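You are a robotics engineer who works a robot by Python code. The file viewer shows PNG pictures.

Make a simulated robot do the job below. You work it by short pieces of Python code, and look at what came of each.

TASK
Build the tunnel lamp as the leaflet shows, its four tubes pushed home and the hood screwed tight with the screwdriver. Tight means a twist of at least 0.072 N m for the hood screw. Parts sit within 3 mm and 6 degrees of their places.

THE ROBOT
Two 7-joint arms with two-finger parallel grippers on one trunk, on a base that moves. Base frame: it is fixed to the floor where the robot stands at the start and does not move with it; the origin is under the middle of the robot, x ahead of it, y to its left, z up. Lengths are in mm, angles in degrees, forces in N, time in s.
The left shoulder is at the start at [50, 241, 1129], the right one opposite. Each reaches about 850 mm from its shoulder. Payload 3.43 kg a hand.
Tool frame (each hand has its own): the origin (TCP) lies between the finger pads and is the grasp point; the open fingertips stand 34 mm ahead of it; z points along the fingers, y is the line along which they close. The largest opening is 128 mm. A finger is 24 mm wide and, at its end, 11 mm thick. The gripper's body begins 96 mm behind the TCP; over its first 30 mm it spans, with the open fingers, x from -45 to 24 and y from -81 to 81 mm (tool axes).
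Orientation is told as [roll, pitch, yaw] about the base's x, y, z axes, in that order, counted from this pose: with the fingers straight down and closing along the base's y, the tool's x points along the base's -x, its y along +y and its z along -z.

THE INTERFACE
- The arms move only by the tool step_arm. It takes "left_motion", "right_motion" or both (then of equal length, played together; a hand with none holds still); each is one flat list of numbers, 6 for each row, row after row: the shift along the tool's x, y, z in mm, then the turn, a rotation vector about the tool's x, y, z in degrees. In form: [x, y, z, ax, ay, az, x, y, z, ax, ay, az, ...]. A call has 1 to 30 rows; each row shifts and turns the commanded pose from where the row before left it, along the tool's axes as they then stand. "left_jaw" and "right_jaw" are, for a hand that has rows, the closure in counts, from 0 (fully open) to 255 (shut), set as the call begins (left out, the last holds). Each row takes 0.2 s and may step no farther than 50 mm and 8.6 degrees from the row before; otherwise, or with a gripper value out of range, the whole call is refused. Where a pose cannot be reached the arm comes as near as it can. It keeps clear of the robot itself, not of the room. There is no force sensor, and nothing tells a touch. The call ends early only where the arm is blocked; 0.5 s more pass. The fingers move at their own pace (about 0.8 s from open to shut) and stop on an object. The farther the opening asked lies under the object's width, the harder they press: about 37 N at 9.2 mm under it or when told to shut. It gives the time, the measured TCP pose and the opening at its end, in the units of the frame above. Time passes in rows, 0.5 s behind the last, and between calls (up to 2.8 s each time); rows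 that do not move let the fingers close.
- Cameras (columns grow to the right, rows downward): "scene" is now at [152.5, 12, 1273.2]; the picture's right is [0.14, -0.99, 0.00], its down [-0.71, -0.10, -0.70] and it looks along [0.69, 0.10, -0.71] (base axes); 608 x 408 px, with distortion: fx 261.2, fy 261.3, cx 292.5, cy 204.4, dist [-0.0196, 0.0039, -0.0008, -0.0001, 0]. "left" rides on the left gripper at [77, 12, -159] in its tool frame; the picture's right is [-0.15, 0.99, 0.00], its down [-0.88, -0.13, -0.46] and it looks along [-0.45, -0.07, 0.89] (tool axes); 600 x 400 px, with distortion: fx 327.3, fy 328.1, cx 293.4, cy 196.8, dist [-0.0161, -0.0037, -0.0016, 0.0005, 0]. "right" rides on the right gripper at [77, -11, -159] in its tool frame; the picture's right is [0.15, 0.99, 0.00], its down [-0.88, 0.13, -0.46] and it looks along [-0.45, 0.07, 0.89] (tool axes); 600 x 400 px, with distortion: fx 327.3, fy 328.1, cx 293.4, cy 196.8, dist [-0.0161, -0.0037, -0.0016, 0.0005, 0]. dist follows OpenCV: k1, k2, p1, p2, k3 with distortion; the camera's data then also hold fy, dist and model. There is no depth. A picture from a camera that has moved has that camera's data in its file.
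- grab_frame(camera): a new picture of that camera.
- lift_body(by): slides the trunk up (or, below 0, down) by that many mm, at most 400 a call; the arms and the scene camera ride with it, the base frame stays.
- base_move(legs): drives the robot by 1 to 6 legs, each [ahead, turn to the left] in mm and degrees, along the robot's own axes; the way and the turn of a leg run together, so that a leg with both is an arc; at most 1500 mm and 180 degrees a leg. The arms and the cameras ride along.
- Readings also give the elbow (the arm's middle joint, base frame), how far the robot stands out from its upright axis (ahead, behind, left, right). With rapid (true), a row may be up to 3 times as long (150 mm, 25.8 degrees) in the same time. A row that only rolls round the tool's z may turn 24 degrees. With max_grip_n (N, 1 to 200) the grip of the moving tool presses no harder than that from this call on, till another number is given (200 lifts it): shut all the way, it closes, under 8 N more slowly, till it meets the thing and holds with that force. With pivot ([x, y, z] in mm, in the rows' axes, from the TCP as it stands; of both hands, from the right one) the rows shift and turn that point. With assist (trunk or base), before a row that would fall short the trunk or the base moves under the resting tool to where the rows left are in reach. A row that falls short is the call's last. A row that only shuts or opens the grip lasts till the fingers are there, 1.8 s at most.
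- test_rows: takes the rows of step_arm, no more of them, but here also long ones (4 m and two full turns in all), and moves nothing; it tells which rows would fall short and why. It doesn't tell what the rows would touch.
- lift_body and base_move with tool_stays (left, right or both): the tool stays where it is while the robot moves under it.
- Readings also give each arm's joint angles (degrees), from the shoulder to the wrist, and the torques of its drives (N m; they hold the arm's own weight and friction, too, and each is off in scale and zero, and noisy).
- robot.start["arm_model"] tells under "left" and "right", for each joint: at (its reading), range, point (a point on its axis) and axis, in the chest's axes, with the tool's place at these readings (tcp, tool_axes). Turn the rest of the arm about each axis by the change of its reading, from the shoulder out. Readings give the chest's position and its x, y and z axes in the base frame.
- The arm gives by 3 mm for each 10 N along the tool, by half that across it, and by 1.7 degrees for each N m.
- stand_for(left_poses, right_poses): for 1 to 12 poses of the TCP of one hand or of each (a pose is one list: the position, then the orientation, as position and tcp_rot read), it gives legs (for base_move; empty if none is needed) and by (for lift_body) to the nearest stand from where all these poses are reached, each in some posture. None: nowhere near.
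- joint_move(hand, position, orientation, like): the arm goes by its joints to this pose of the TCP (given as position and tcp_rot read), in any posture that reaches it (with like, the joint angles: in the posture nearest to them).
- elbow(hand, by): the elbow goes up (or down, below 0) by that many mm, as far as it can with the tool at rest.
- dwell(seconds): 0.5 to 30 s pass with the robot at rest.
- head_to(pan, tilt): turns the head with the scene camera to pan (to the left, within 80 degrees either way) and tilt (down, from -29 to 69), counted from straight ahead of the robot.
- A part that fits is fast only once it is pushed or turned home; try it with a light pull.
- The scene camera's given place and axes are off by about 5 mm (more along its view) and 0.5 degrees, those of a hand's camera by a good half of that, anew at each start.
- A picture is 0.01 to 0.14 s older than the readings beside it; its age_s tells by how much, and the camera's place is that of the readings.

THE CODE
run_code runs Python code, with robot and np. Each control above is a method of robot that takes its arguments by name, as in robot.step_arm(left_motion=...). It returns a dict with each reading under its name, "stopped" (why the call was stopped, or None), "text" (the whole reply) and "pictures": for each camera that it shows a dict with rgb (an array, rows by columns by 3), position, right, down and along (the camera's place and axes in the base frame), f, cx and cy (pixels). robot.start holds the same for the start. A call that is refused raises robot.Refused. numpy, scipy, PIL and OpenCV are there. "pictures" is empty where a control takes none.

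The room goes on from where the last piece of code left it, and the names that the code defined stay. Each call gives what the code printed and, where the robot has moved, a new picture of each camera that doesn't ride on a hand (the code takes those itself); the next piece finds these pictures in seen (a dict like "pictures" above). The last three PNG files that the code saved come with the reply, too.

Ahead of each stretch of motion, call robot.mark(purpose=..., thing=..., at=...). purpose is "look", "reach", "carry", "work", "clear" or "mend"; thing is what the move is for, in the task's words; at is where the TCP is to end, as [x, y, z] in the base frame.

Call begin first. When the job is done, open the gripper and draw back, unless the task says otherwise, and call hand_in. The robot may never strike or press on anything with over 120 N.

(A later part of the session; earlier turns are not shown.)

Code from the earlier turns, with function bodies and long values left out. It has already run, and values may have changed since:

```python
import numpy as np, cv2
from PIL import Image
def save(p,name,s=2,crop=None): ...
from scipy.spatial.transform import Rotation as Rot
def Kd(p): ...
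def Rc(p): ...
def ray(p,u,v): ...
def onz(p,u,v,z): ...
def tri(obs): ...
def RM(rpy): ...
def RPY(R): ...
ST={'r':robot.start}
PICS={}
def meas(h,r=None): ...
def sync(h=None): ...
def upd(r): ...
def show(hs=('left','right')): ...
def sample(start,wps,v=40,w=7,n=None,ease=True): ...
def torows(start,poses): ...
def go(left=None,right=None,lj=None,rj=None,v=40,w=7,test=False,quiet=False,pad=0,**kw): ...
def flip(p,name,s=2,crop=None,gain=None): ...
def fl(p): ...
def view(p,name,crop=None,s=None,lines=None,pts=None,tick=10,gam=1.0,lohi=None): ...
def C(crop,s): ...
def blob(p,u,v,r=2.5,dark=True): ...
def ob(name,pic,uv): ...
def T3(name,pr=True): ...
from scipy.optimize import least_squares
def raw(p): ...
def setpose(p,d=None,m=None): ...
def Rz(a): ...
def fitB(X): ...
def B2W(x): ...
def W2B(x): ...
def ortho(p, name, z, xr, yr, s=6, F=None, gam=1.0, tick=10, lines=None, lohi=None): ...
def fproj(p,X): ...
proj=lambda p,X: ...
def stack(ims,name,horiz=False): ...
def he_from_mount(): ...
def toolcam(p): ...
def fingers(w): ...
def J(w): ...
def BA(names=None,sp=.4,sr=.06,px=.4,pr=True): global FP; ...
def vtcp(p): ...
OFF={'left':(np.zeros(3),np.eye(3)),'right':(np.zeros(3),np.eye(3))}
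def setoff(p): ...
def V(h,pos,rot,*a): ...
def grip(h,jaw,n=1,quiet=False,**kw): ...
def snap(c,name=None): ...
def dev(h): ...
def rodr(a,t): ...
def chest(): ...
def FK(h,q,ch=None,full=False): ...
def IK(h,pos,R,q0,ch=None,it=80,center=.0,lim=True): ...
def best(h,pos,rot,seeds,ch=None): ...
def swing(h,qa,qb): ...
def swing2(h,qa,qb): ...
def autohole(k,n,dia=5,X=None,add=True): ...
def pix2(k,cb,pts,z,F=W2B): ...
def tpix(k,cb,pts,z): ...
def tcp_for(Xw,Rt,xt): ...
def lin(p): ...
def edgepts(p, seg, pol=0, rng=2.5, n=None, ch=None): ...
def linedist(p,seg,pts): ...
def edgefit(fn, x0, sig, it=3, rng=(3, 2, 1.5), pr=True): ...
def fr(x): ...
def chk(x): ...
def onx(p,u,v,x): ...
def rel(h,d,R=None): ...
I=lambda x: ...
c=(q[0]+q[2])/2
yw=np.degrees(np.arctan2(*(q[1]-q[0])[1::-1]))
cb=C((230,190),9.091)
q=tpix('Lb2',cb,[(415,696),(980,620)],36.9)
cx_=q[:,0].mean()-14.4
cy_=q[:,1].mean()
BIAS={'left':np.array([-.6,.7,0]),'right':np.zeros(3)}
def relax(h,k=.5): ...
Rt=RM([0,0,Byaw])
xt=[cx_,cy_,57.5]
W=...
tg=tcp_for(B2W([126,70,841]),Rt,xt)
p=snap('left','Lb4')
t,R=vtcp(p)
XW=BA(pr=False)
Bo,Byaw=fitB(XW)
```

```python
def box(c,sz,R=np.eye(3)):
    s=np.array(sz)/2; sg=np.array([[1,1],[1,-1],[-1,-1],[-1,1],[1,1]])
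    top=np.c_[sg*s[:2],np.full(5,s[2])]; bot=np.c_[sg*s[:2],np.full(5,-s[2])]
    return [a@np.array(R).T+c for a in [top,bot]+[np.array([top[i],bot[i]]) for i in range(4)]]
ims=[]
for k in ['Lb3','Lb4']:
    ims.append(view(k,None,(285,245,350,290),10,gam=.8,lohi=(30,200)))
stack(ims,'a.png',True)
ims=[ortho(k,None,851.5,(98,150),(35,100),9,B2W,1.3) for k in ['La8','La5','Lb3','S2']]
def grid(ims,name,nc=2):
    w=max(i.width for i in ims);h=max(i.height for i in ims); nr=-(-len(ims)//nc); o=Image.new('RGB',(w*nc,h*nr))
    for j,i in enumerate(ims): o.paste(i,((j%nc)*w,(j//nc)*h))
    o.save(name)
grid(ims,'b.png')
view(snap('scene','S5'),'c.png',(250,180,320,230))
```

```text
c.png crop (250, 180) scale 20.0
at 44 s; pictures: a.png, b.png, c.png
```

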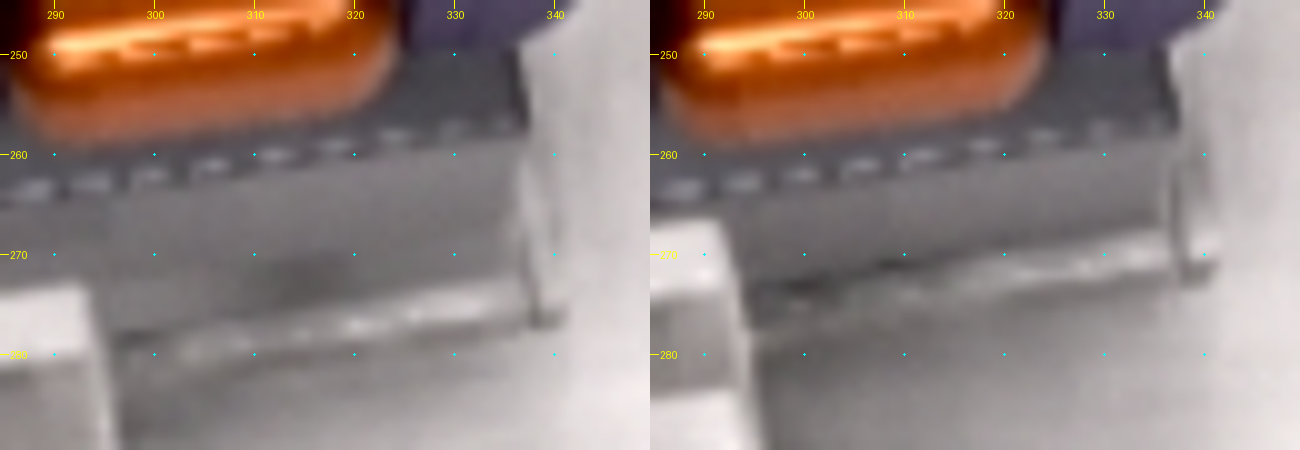

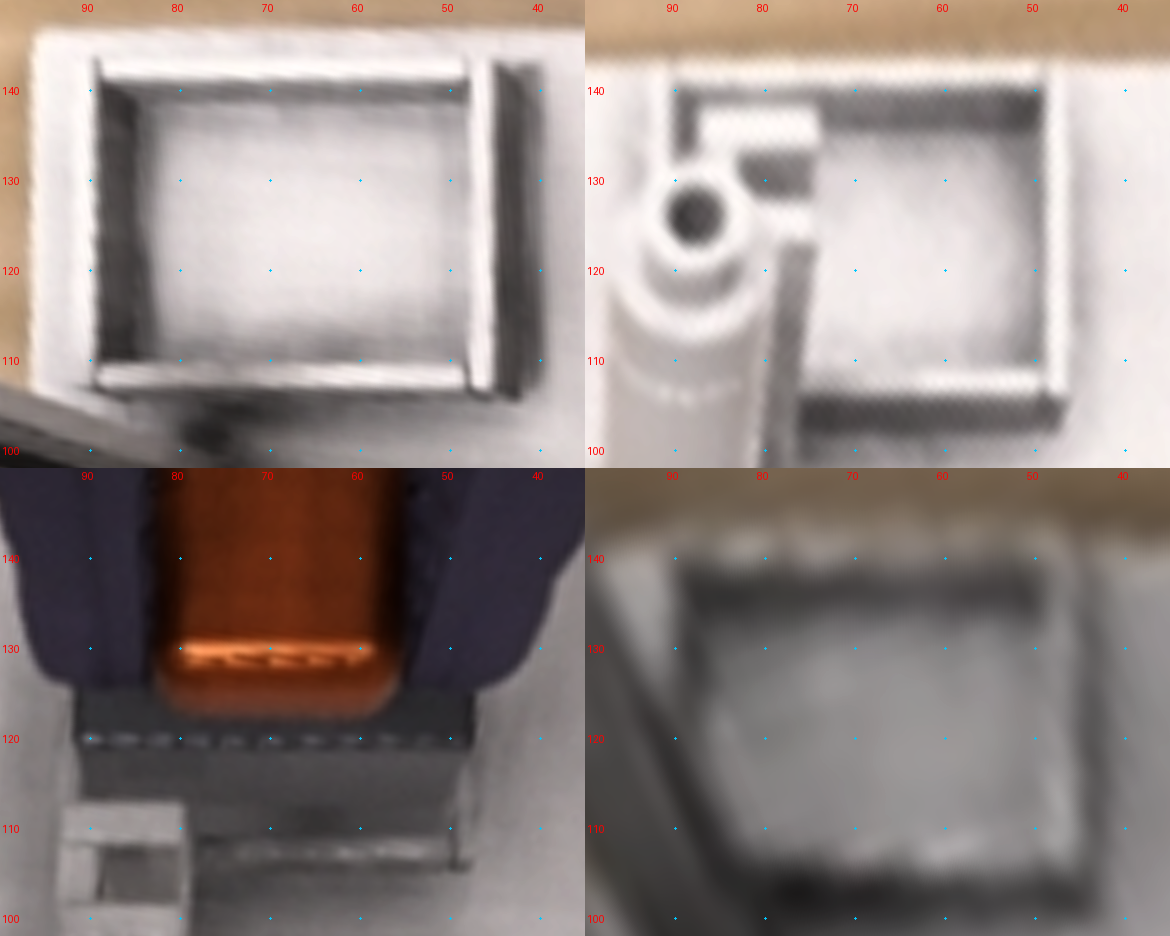

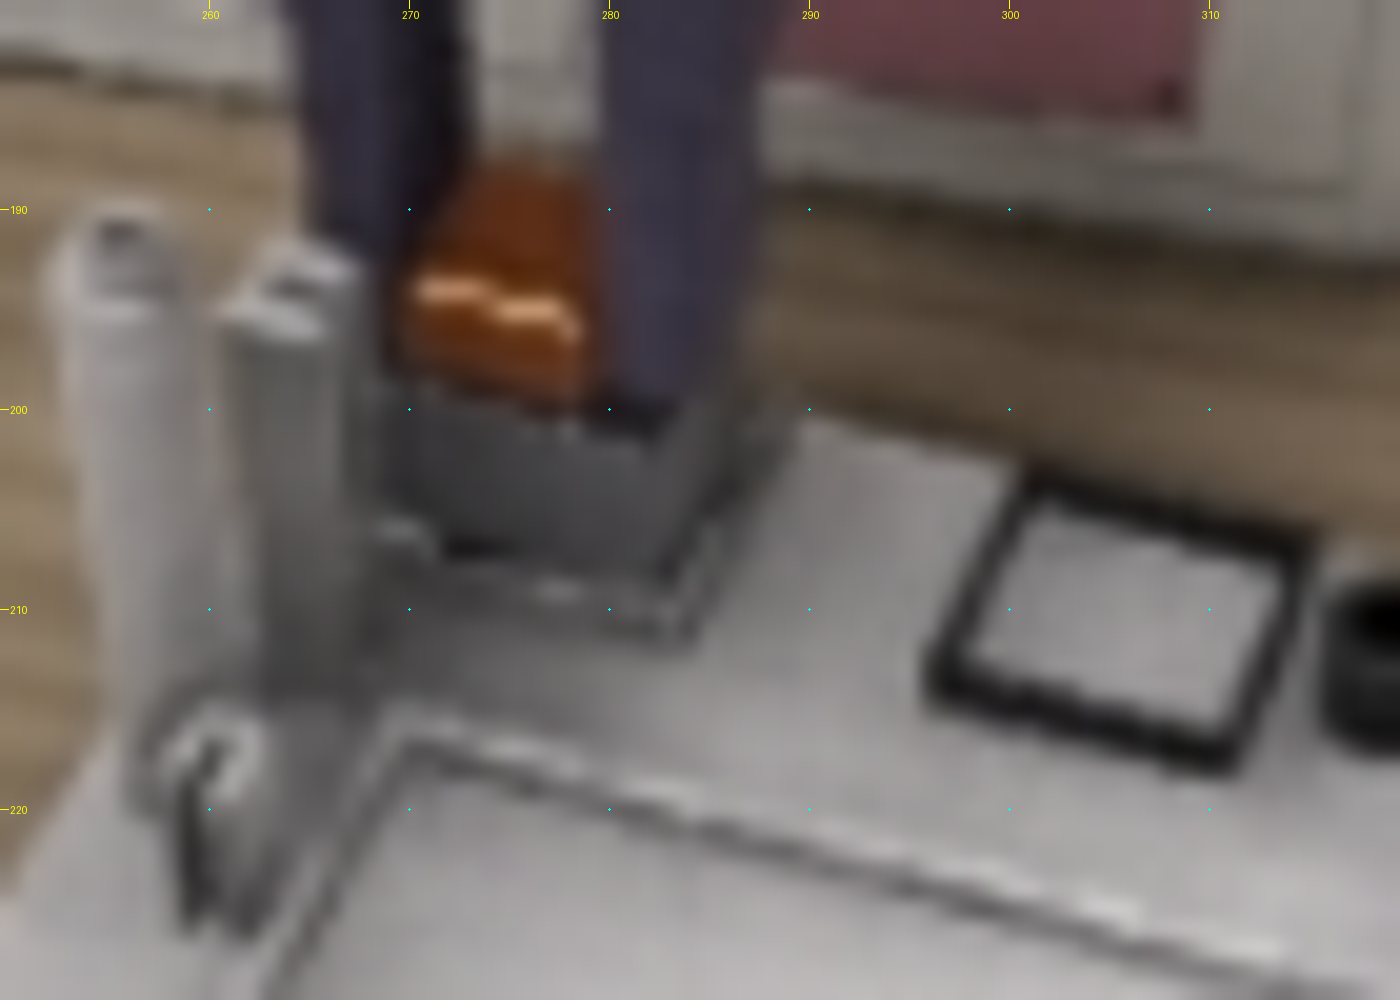

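```python
robot.mark(purpose='mend',thing='second choke',at=list(tg))
d=Rz(Byaw)@[1.3,-.2,0]
go(left=[rel('left',d*.3+[0,0,9]),rel('left',d+[0,0,10]),rel('left',d+[0,0,1.5])],v=4,w=7)
p=snap('left','Lb5'); setoff(p); t,R=vtcp(p); print('bottom centre in B',W2B(t+R@xt),autohole('Lb5','pBL',add=False))
view(p,'a.png',(240,210,380,330),gam=1.)
```

```text
left pos [774.5 106.7 901.5] rot [  0.   -0.2 -11.6] w 23.1 | meas-cmd [-0.1 -1.7  0.2] [ 0.  -0.1 -0. ] 
   q [89.1, 16.4, -86.5, 62.9, -92.4, 92.3, -145.2] tau [14.45, 0.77, 6.49, 0.77, 0.08, -0.03, 0.06]
t 45.3 stopped None chest [199.6, -0.7, 1130.8]
vis [773.  106.9 901.4] [0.03, -0.26, -11.56] cmd-vis [ 1.6  1.4 -0.1] [-0.05, 0.19, -0.02]
bottom centre in B [124.9  68.7 843.9] [1.4 3. ]
a.png crop (240, 210) scale 8.333
at 45 s; pictures: scene, a.png
```

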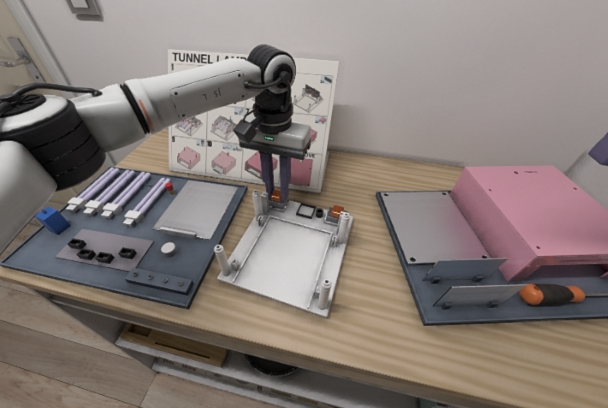

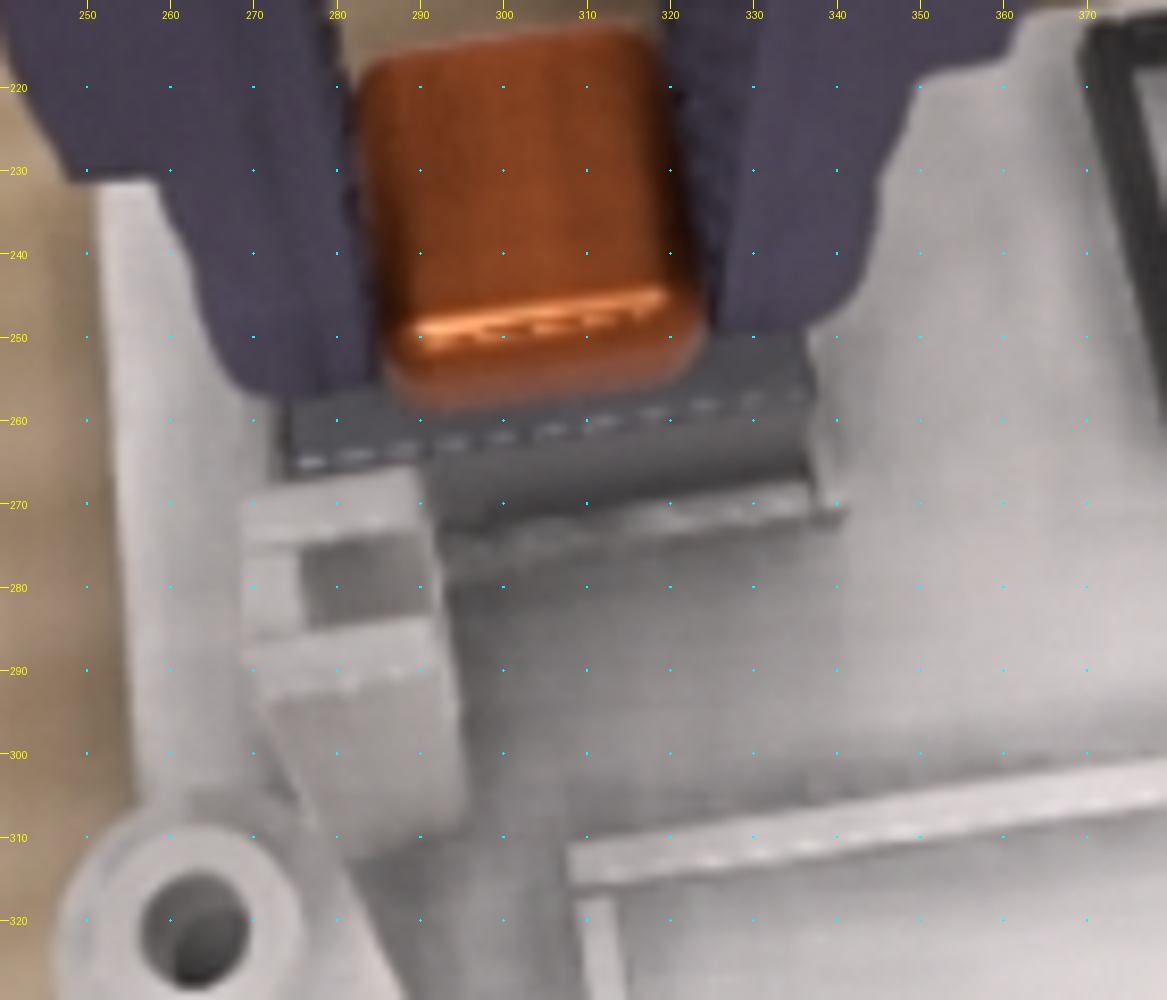

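```python
def gray(p): return cv2.cvtColor(p['rgb'],cv2.COLOR_RGB2GRAY)
def track(ka,kb,X,win=7):
    # track known 3D points (as seen in ka) into kb, with local warp
    pa,pb=(PICS[k] if isinstance(k,str) else k for k in (ka,kb)); out=[]
    ga,gb=gray(pa).astype(np.float32),gray(pb).astype(np.float32)
    for x in X:
        s=np.linalg.norm(x-pa['position'])/pa['f']*.5; n=int(win*2)
        def patch(p,g,m):
            a=np.arange(-m,m+1)*s; G=np.stack([x[0]+a[:,None]+0*a[None],x[1]+a[None]+0*a[:,None],np.full((2*m+1,2*m+1),x[2])],-1)
            uv=proj(p,G.reshape(-1,3)).reshape(2*m+1,2*m+1,2).astype(np.float32); return cv2.remap(g,uv[...,0],uv[...,1],cv2.INTER_CUBIC)
        m=n+12; c=cv2.matchTemplate(patch(pb,gb,m),patch(pa,ga,n),cv2.TM_CCOEFF_NORMED); i,j=np.unravel_index(c[1:-1,1:-1].argmax(),(23,23)); i+=1;j+=1
        di=(c[i-1,j]-c[i+1,j])/2/(c[i-1,j]-2*c[i,j]+c[i+1,j]); dj=(c[i,j-1]-c[i,j+1])/2/(c[i,j-1]-2*c[i,j]+c[i,j+1])
        out.append((proj(pb,x+np.array([i+di-12,j+dj-12,0])*s)[0],c[i,j]))
    return out
def shiftfit(k,X,uv):
    p=dict(PICS[k]); p0=p['position'].copy()
    def f(d): p['position']=p0+d; return (proj(p,X)-uv).ravel()
    s=least_squares(f,np.zeros(3),loss='soft_l1',f_scale=.3); return s.x,np.round(s.fun,1)
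for ka,kbs,X in [('La8',['La9','La10'],B2W([[71.7,-91.9,924.5],[110,18,847],[146,18,847],[110,-18,847],[146,-18,847],[85,-71,846],[108,48,849],[85,71,846]])),('Lb3',['Lb4','Lb5'],B2W([[71.7,91.9,924.5],[110,18,847],[146,18,847],[110,-18,847],[146,-18,847],[85,71,846],[108,-48,849],[85,-71,846]]))]:
    for kb in kbs:
        tr=track(ka,kb,X); d,r=shiftfit(kb,X,np.array([t[0] for t in tr]))
        print(ka,kb,'reported move',PICS[kb]['position']-PICS[ka]['position'],'correction',d,'cmd move',PICS[kb]['cmd'][0]-PICS[ka]['cmd'][0],'tcp reading move',PICS[kb]['tcp'][0]-PICS[ka]['tcp'][0],r)
```

```text
La8 La9 reported move [-3.1 -1.8 -7.3] correction [-0.1 -0.1 -0.5] cmd move [ -1.5  -1.5 -10.5] tcp reading move [-5.1 -3.2 -8.7] [ 0.   0.1  0.1 -0.   0.3 -0.   0.   0.  -0.1  0.1 -0.1  0.4 -0.1 -0.3
 -0.2 -0.3]
La8 La10 reported move [ -3.6  -0.1 -16. ] correction [ 0.1 -1.  -0.8] cmd move [ -0.   -0.7 -23.9] tcp reading move [ -3.9  -1.4 -14.9] [ 0.1 -0.5 -0.  -0.   0.2  0.1 -0.1 -0.   0.1  0.1 -0.2  0.3 -0.1 -0.1
  0.   0.1]
Lb3 Lb4 reported move [-3.4 -1.5 -3.8] correction [-0.7  1.  -1.8] cmd move [ -0.2   0.  -14.7] tcp reading move [-0.7  0.4 -3.3] [-0.2 -1.9  0.1 -0.1 -0.1  0.1  0.   0.1  0.3  0.2 -0.  -0.5  0.2  0.4
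 -0.   0.5]
Lb3 Lb5 reported move [ -3.3  -1.4 -11.4] correction [ 1.3  0.3 -1.2] cmd move [  1.1  -0.4 -13.2] tcp reading move [  0.6  -1.  -11.3] [-0.1 -0.5  0.1  0.  -0.3  0.  -0.1 -0.  -0.1  0.1  0.2  0.2  0.1  0.
  0.2  0.2]
at 45 s; pictures: none, as the robot has not moved
```

```python
robot.mark(purpose='clear',thing='second choke',at=[773,107,985])
go(left=[rel('left',[-.5,0,-1])],lj=J(32),pad=1,quiet=True)
relax('left',0)
robot.mark(purpose='reach',thing='red lamp',at=[777,373,892])
print(XW['red'])
W=dict(left=[rel('left',[0,0,45]),([772,150,985],[0,0,10]),([775,330,975],[0,0,68]),([776,373,940],[0,0,78]),([776,373,912],[0,0,78],15)])
go(**W,test=True); go(**W,v=45)
p=snap('left','Lc1'); setoff(p); view(p,'a.png',(100,120,500,400))
view(snap('scene','S6'),'b.png',(205,175,365,325))
```

```text
[778.8 374.  867.6]
18 every row is in reach
left pos [776.  371.2 911.3] rot [ 0.2  0.2 78.1] w 32.4 | meas-cmd [ 0.  -1.8 -0.7] [-0.2  0.2  0.1] 
   q [90.0, 44.0, -86.5, 61.7, -91.6, 93.2, -84.3] tau [12.74, 0.22, 5.78, 0.66, -0.01, 0.02, 0.11]
t 50.8 stopped None chest [199.7, 0.4, 1132.5]
vis [776.2 370.2 910.8] [0.1, 0.12, 78.09] cmd-vis [-0.2  2.8  1.2] [0.09, -0.12, -0.09]
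a.png crop (100, 120) scale 3.5
b.png crop (205, 175) scale 6.667
at 51 s; pictures: scene, a.png, b.png
```

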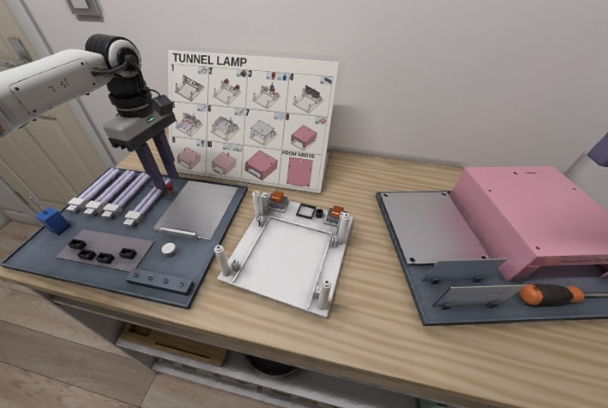

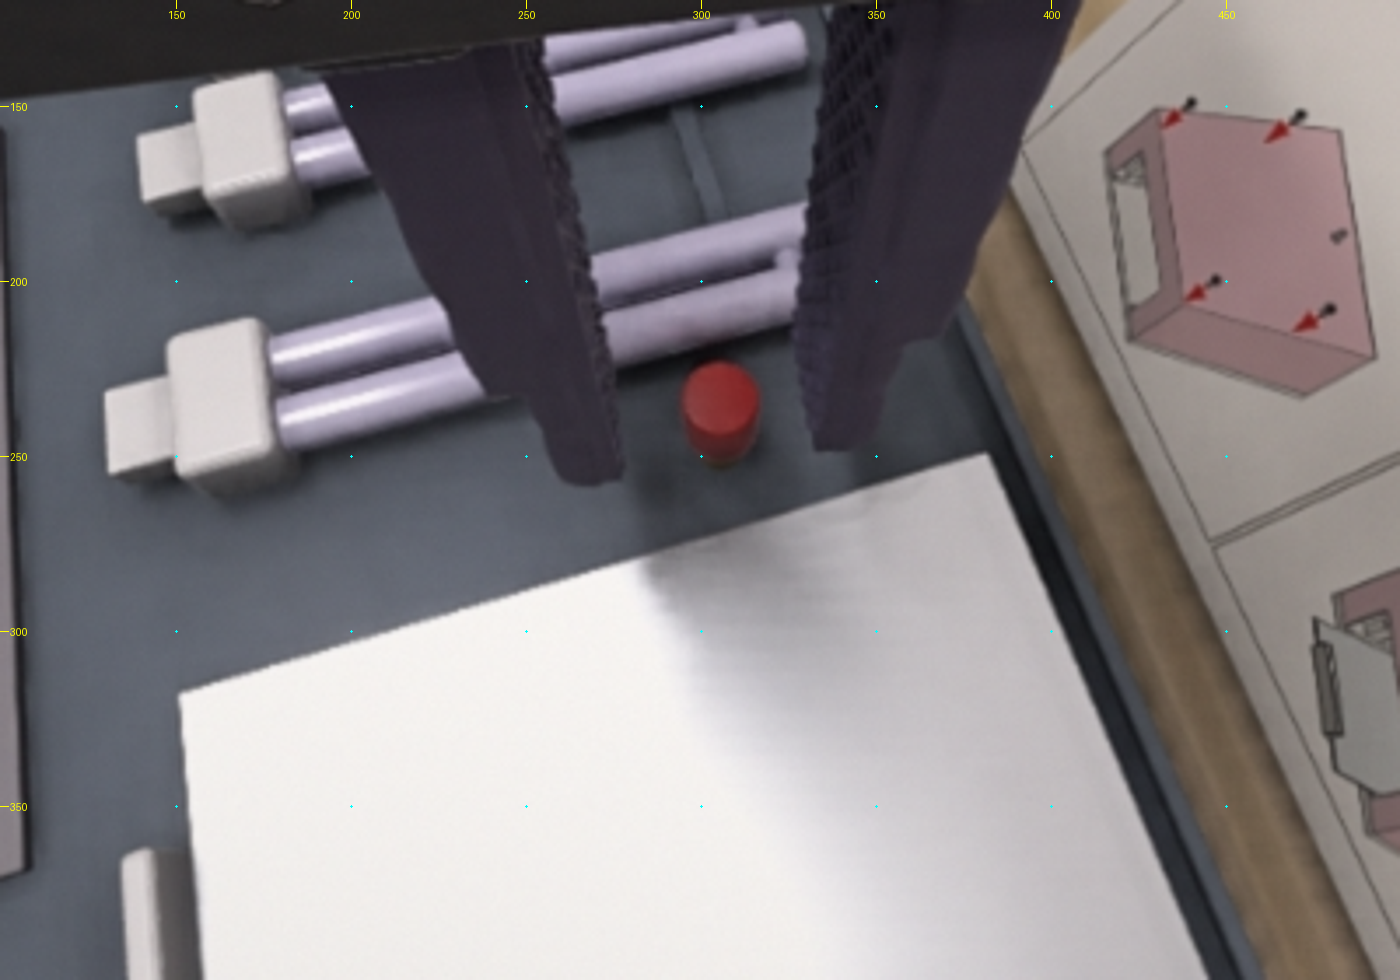

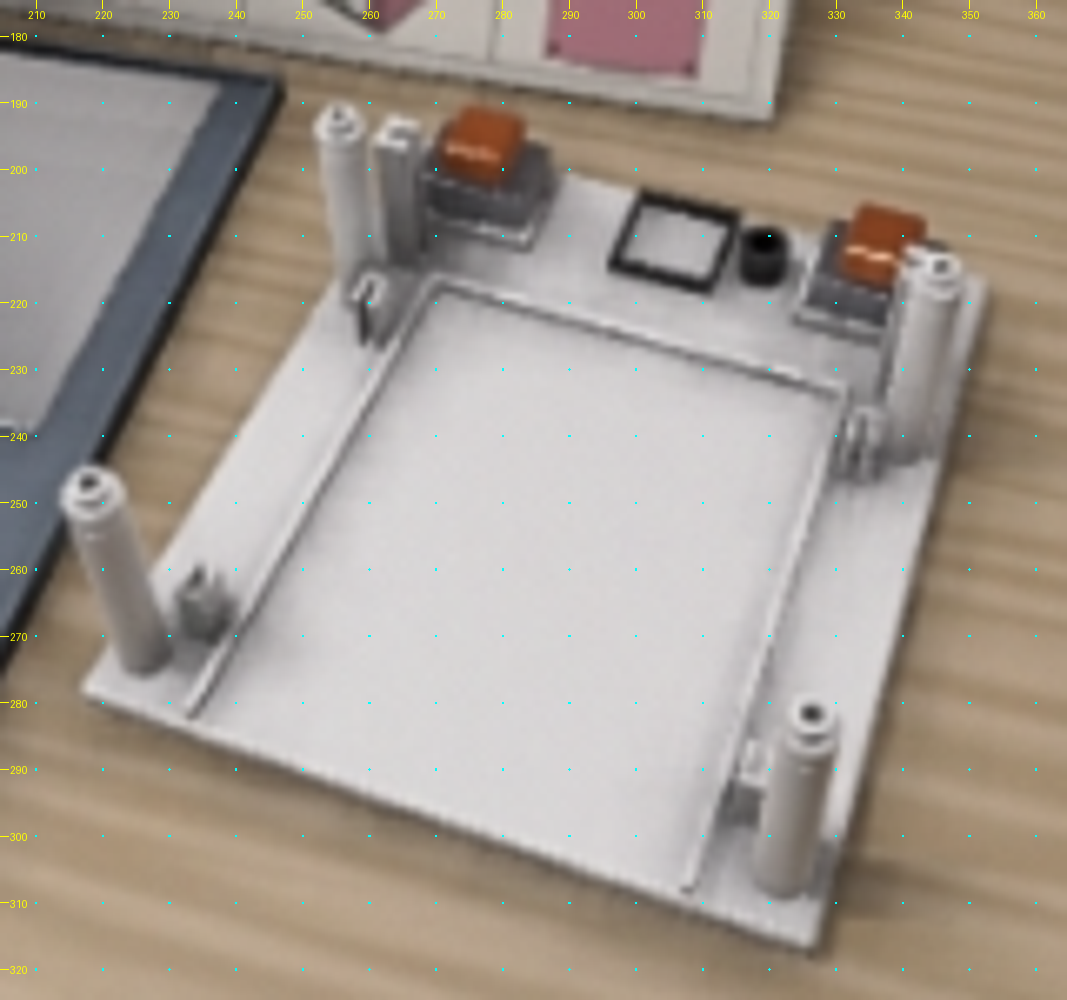

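```python
print([autohole('S6',n,add=False,dia=4) for n in ['pFL','pFR','pBL','pBR']],[autohole('S6',n,add=False,dia=6) for n in ['hFL','hBL','mBL']])
cb=C((100,120),3.5)
ob('red','Lc1',cb(720,396)); X=T3('red'); X2=onz(PICS['Lc1'],*cb(720,396),868); print(X2)
ob('trBL','Lc1',cb(989,453)); T3('trBL')
relax('left',.6)
go(left=[V('left',[X2[0],X2[1],891],[0,0,78])],lj=J(24),v=8)
p=snap('left','Lc2'); setoff(p)
if abs(dev('left')[2])<4: grip('left',255,max_grip_n=20)
p=snap('left','Lc3'); setoff(p)
stack([view(k,None,(255,190,355,290),7) for k in ['Lc2','Lc3']],'a.png',True)
ims=[ortho(k,None,856,(112,146),(-47,-13),14,B2W,.6,tick=5) for k in ['La8','La9','Lb3','R2b']]; grid(ims,'b.png')
```

```text
[array([0.2, 0.1]), array([-0.1, -0.1]), array([-0.3, -0.1]), array([-0.1,  0.2])] [array([-0.2, -0.3]), array([-0.1,  0.3]), array([0. , 0.4])]
red [779.1 374.  867.8] {'L1': (-0.3, -0.5), 'S2': (-0.0, 0.4), 'La6': (0.3, -0.2), 'Lc1': (-0.4, 0.4)}
[779.4 374.1 868. ]
trBL [830.8 353.1 840.9] {'L1': (-0.1, 0.0), 'S2': (-0.0, -0.2), 'La7': (0.9, -0.2), 'La6': (-0.0, -0.2), 'Lc1': (-1.0, -0.1)}
left pos [777.8 373.8 893.6] rot [ 0.2  0.2 78.1] w 24.2 | meas-cmd [-1.2 -2.3  1.9] [-0.2  0.3  0.2] 
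   q [88.1, 43.6, -86.8, 60.5, -92.0, 91.1, -85.3] tau [12.78, 1.19, 5.69, 0.72, -0.04, -0.03, 0.11]
t 52.2 stopped None chest [199.6, 0.4, 1132.5]
vis [779.  374.5 892.1] [0.09, 0.1, 78.08] cmd-vis [ 0.1  1.5 -0.4] [0.14, -0.18, -0.13]
left width 13.7 None t 53.2
vis [779.  373.5 892.4] [-0.17, -0.03, 77.53] cmd-vis [ 0.1  2.6 -0.7] [0.06, 0.11, 0.42]
at 53 s; pictures: scene, a.png, b.png
```

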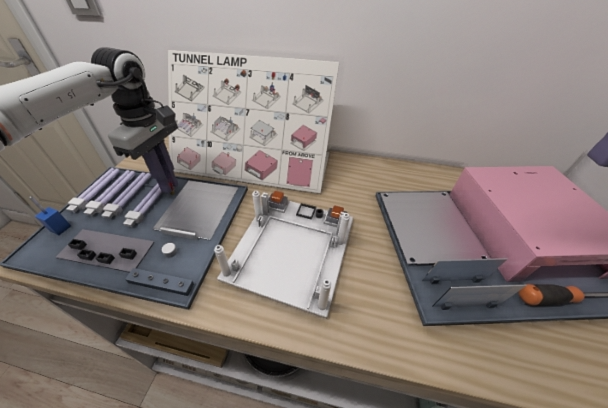

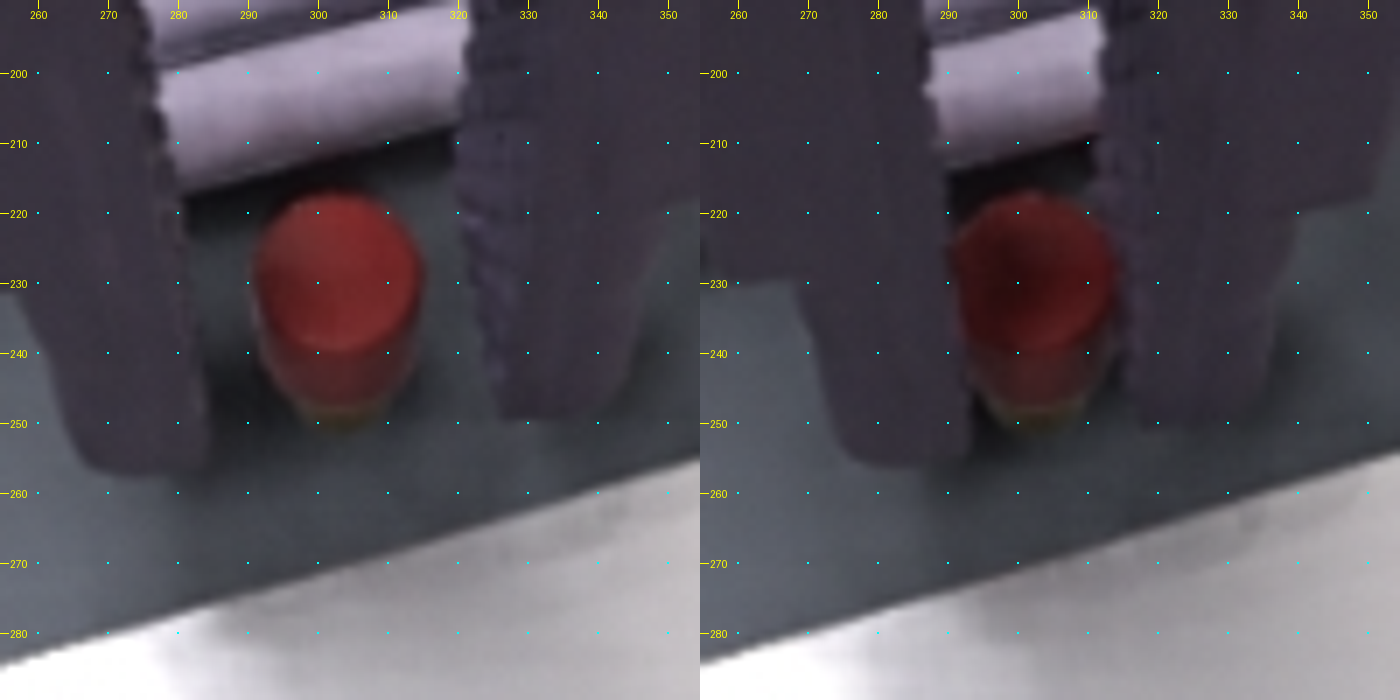

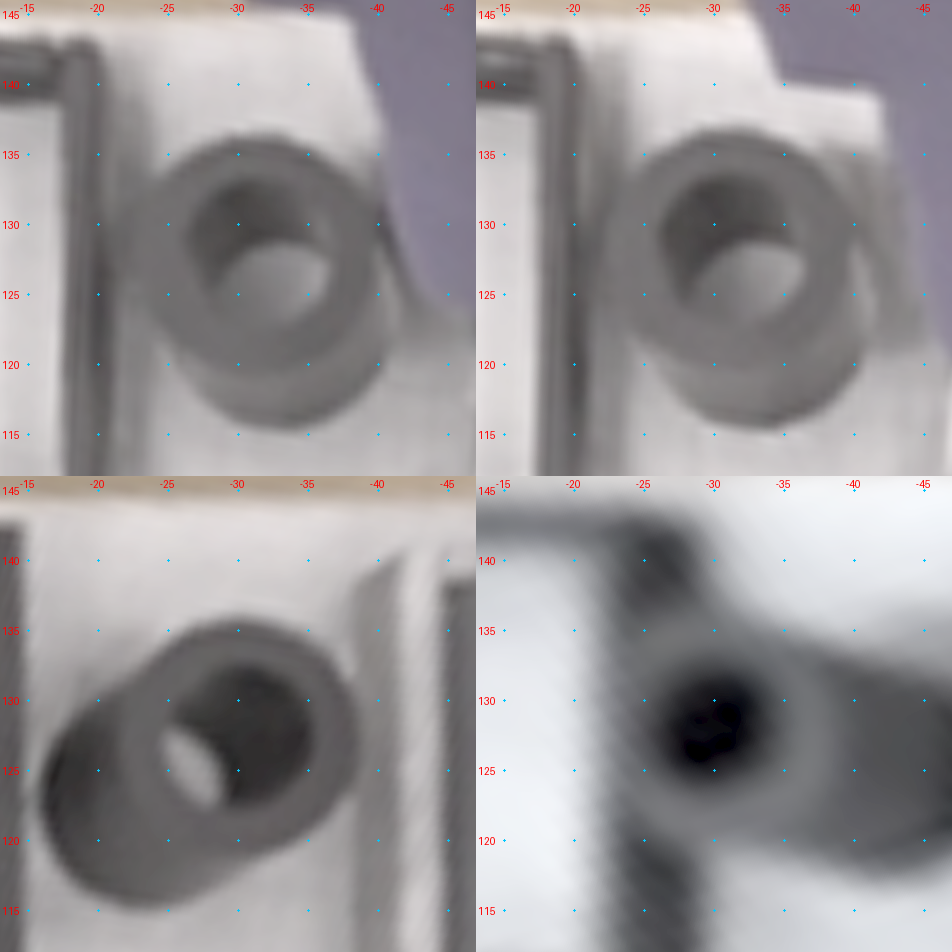

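```python
q=onz(toolcam('Lc3'),302.3,228.3,24.3); print(q)
xt=[q[0],q[1],52.8]; relax('left',0)
Rt=RM([0,0,Byaw+90]); tg=tcp_for(B2W([127.7,-30.9,863]),Rt,xt)
robot.mark(purpose='carry',thing='red lamp',at=list(tg-[0,0,19]))
W=dict(left=[rel('left',[0,0,45]),([777,330,995],[0,0,78]),V('left',tg+[2,25,80],Rt),V('left',tg+[0,0,45],Rt,30),V('left',tg+[0,0,10],Rt,18),V('left',tg,Rt,5)])
go(**W,test=True); go(**W,v=45)
p=snap('left','Lc4'); setoff(p); t,R=vtcp(p); print('bottom centre in B',W2B(t+R@xt))
view(p,'a.png',(130,130,480,400),gam=1.)
ortho(p,'b.png',856.8,(105,150),(-55,-5),18,B2W,.6,tick=5)
```

```text
[-0.4  0.  24.3]
18 every row is in reach
left pos [751.    9.1 917.1] rot [-0.2  0.2 78.1] w 13.7 | meas-cmd [-1.6 -0.5  1.3] [-0.2 -0.2 -0.1] 
   q [91.8, 3.8, -88.2, 58.2, -89.5, 92.3, -47.5] tau [13.67, 1.12, 5.73, 0.38, 0.0, -0.02, 0.05]
t 57.2 stopped None chest [198.6, 0.8, 1127.6]
vis [752.2   9.3 916. ] [-0.3, 0.08, 78.06] cmd-vis [ 0.4  0.3 -0.2] [0.14, 0.28, 0.17]
bottom centre in B [126.9 -30.8 863.2]
a.png crop (130, 130) scale 3.704
at 57 s; pictures: scene, a.png, b.png
```

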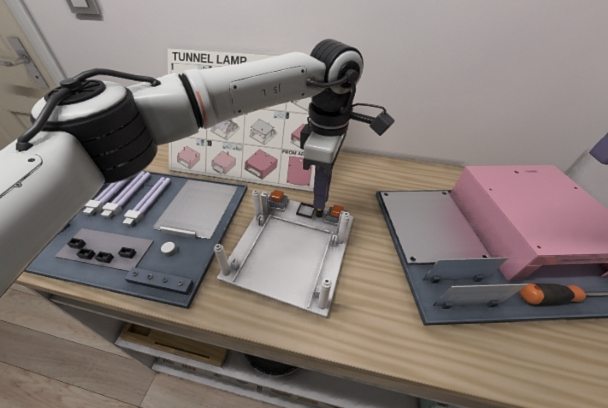

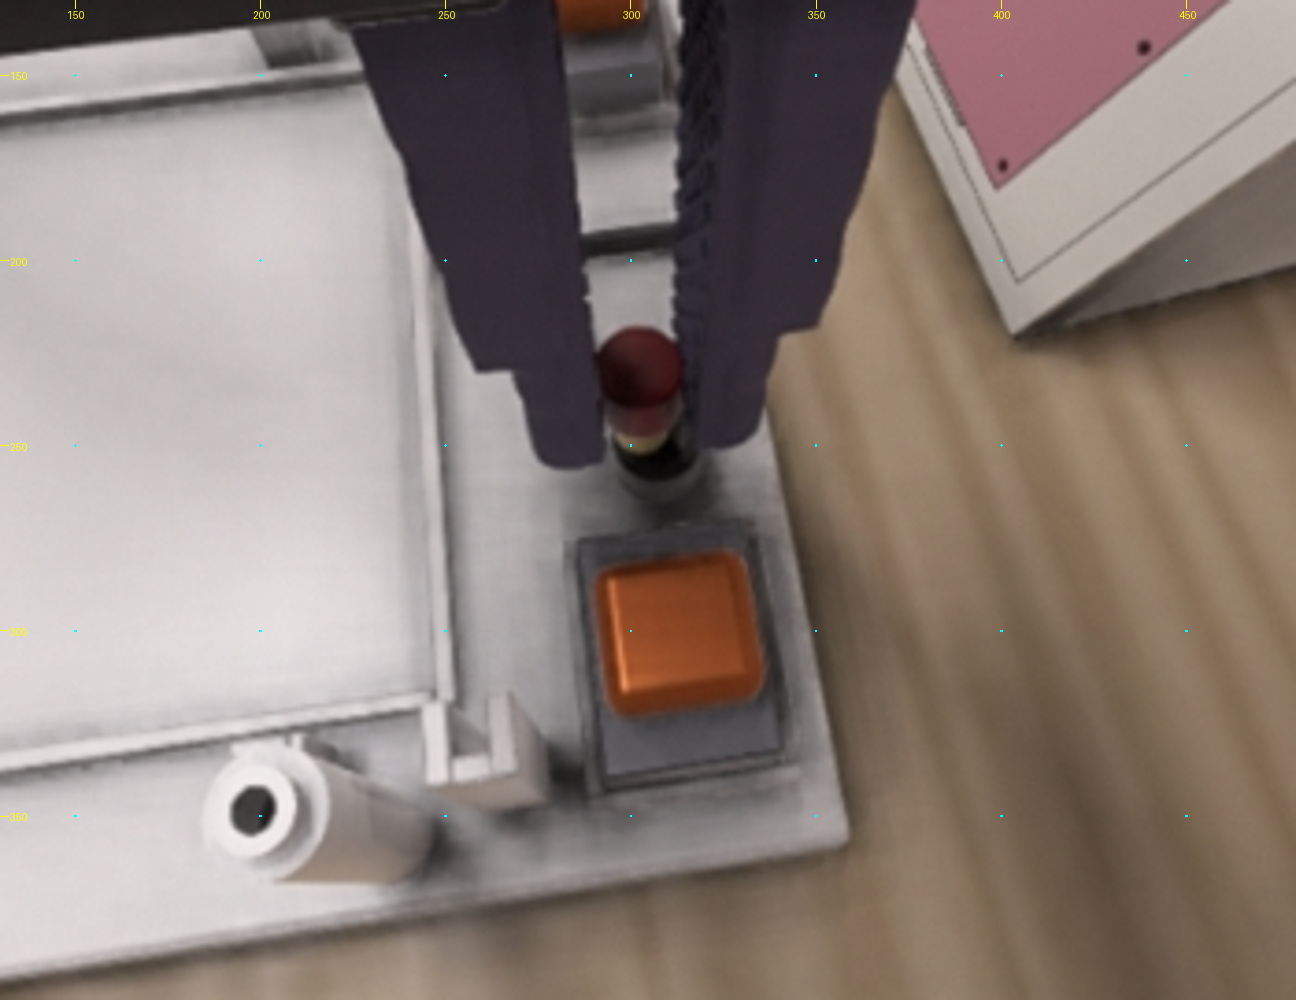

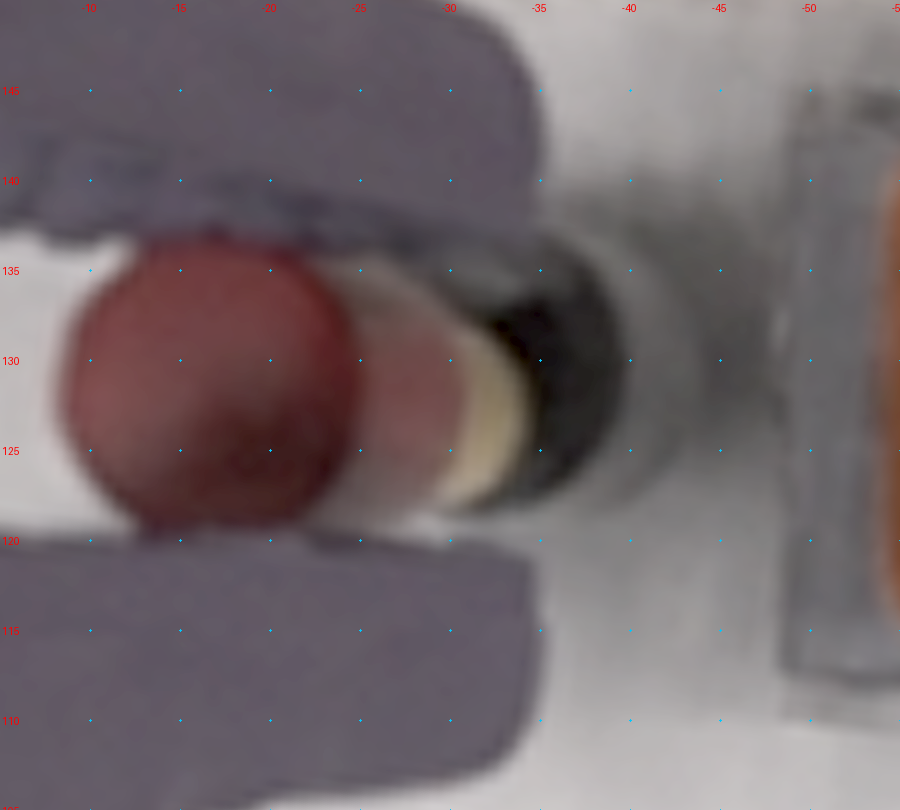

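```python
p=PICS['Lc4']; cb=C((130,130),3.704)
uv=blob(p,*cb(253,810),r=8); print(W2B(onz(p,*uv,924.5)),W2B(XW['pBR']))
def circ(c,r,R=np.eye(3),n=32,a0=0,a1=360):
    a=np.radians(np.linspace(a0,a1,n+1)); return np.c_[r*np.cos(a),r*np.sin(a),0*a]@np.array(R).T+c
t,R=vtcp(p)
view(p,'a.png',(280,210,335,275),lines=[circ(B2W([129.7,-31.2,856.8]),8.4),(circ(t+R@xt,4.6),(0,255,0)),(circ(t+R@[xt[0],xt[1],24.3],7),(0,255,0))],gam=.6)
view('La6','b.png',(425,135,460,170))
```

```text
[ 73.8 -91.8 924.5] [ 71.7 -91.8 924.7]
a.png crop (280, 210) scale 15.385
b.png crop (425, 135) scale 28.571
at 57 s; pictures: a.png, b.png
```

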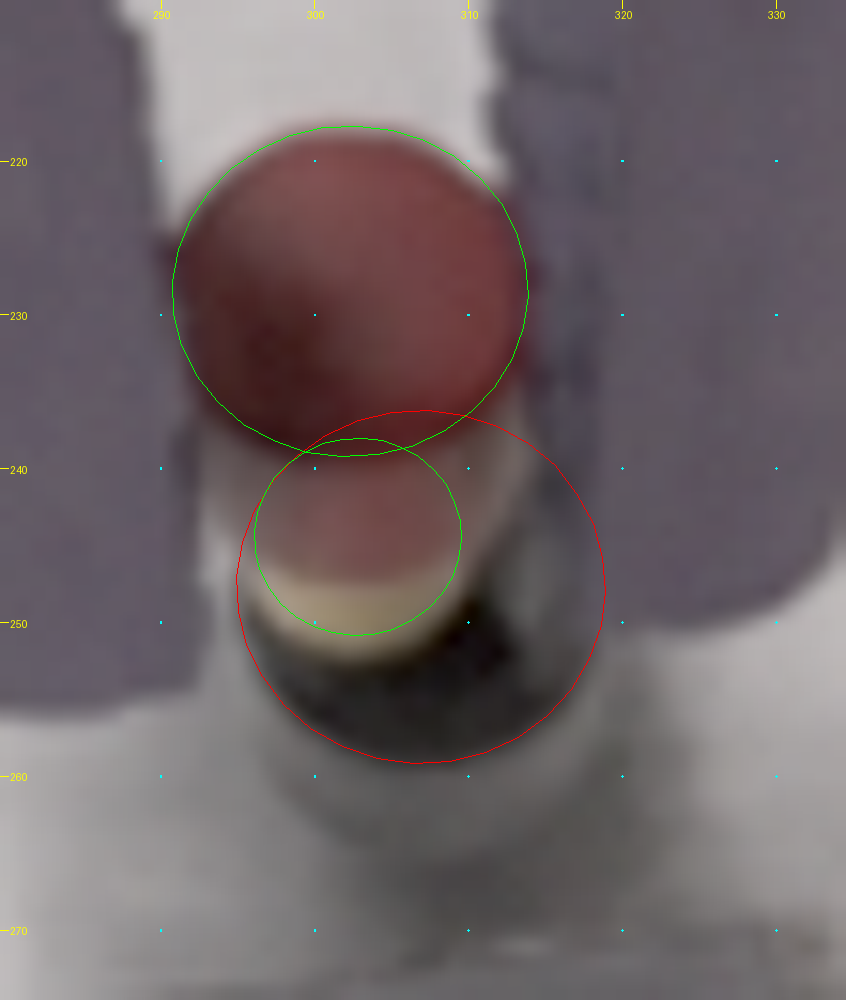

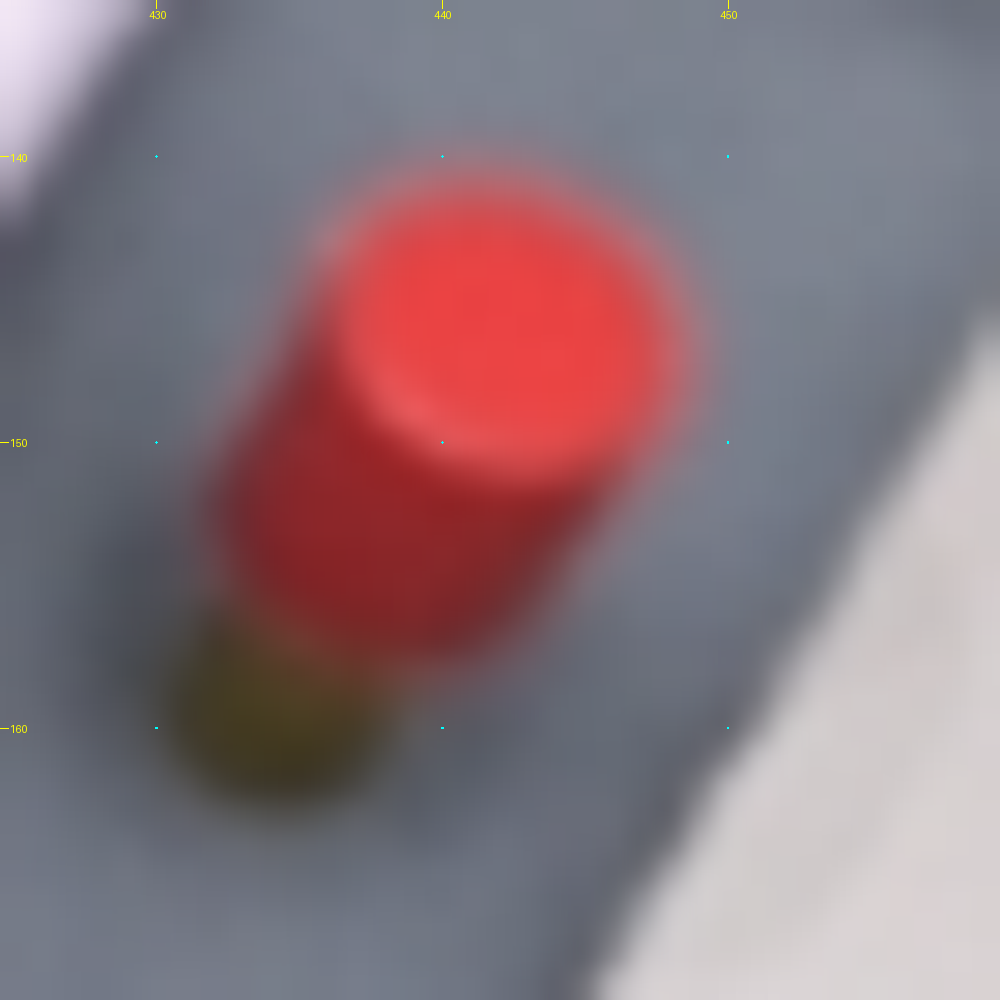

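```python
HB={n:W2B(XW[n]) for n in ['pFL','pFR','pBL','pBR']}; print(HB)
def loc(k,names,dia=5.5,guess=(0,0)):
    # shift the picture's camera in x,y so that post holes land where the base model has them
    p=PICS[k]; d=[]
    for n in names:
        X=B2W(HB[n]); uv=proj(p,X+[guess[0],guess[1],0])[0]; r=dia/2*p['f']/np.linalg.norm(X-p['position'])
        b=blob(p,*uv,r=r*1.7+.5); b=blob(p,*b,r=r*1.35+.5); d.append(X-onz(p,*b,X[2]))
    p['position']=p['position']+np.mean(d,0); print('loc shift',np.round(d,2).tolist()); return p
def inB(k,xt):
    t,R=vtcp(k); return W2B(t+R@np.array(xt))
def nudge(h,dB,v=3,**kw): return go(**{h:[rel(h,Rz(Byaw)@np.array(dB,float))]},v=v,quiet=True,**kw)
xt=[-.2,0,54]
loc('Lc4',['pBR']); c=inB('Lc4',xt); print(c)
nudge('left',[127.7-c[0],-30.9-c[1],-2.5],v=2)
p=snap('left','Lc5'); loc('Lc5',['pBR'],guess=(2,0)); c=inB('Lc5',xt); print(c,dev('left'))
t,R=vtcp(p)
view(p,'a.png',(280,210,335,275),lines=[circ(B2W([127.7,-30.9,856.8]),8.4),(circ(t+R@xt,5),(0,255,0))],gam=.6)
```

```text
{'pFL': array([-71.7,  91.8, 924.7]), 'pFR': array([-71.8, -91.9, 924.1]), 'pBL': array([ 71.8,  91.9, 924.6]), 'pBR': array([ 71.7, -91.8, 924.7])}
loc shift [[-2.12, 0.47, 0.0]]
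[124.8 -30.9 862. ]
loc shift [[0.47, 1.07, 0.0]]
[130.  -30.4 859.3] [ 1.1 -0.8 -0.4]
a.png crop (280, 210) scale 15.385
at 58 s; pictures: scene, a.png
```

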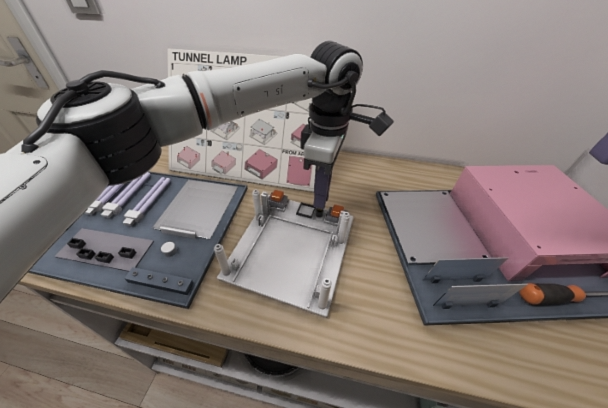

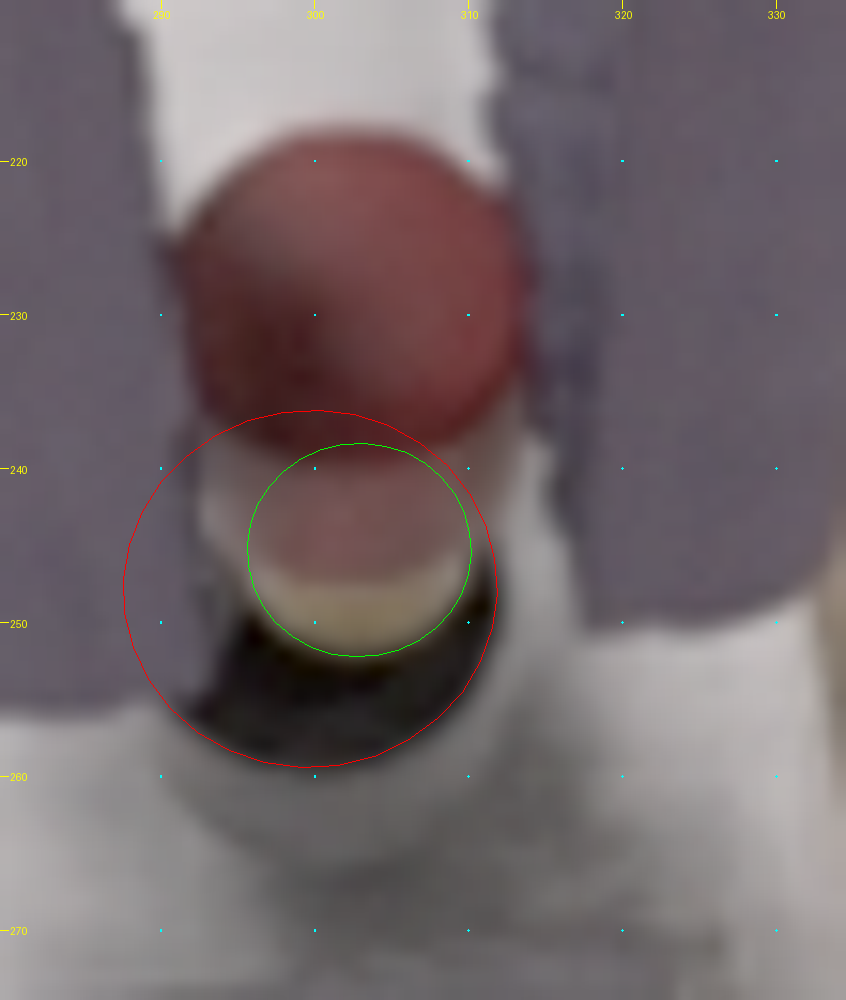

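```python
nudge('left',[-1.2,-.3,-.5],v=.5)
p=snap('left','Lc6'); loc('Lc6',['pBR']); c=inB('Lc6',xt); print(c,dev('left'),ST['r']['left_joint angles'],ST['r']['left_joint torques'])
for k in ['Lc4','Lc5']: print(PICS[k]['st']['left_joint angles'],PICS[k]['st']['left_joint torques'],PICS[k]['st']['chest position'])
print(ST['r']['chest position'])
```

```text
loc shift [[-0.22, 0.97, 0.0]]
[127.7 -32.1 857.3] [-1.1 -2.6  0.2] [91.5, 3.0, -88.4, 56.9, -89.7, 92.0, -48.1] [13.73, 1.06, 5.45, 0.17, -0.03, 0.0, 0.04]
[91.8, 3.8, -88.2, 58.2, -89.5, 92.3, -47.5] [13.67, 1.12, 5.73, 0.38, 0.0, -0.02, 0.05] [198.6, 0.8, 1127.6]
[91.5, 2.8, -88.4, 55.9, -89.7, 92.0, -48.9] [14.22, 0.24, 5.5, -0.08, 0.0, 0.07, 0.05] [198.6, 0.8, 1127.6]
[198.6, 0.8, 1127.6]
at 60 s; pictures: scene
```

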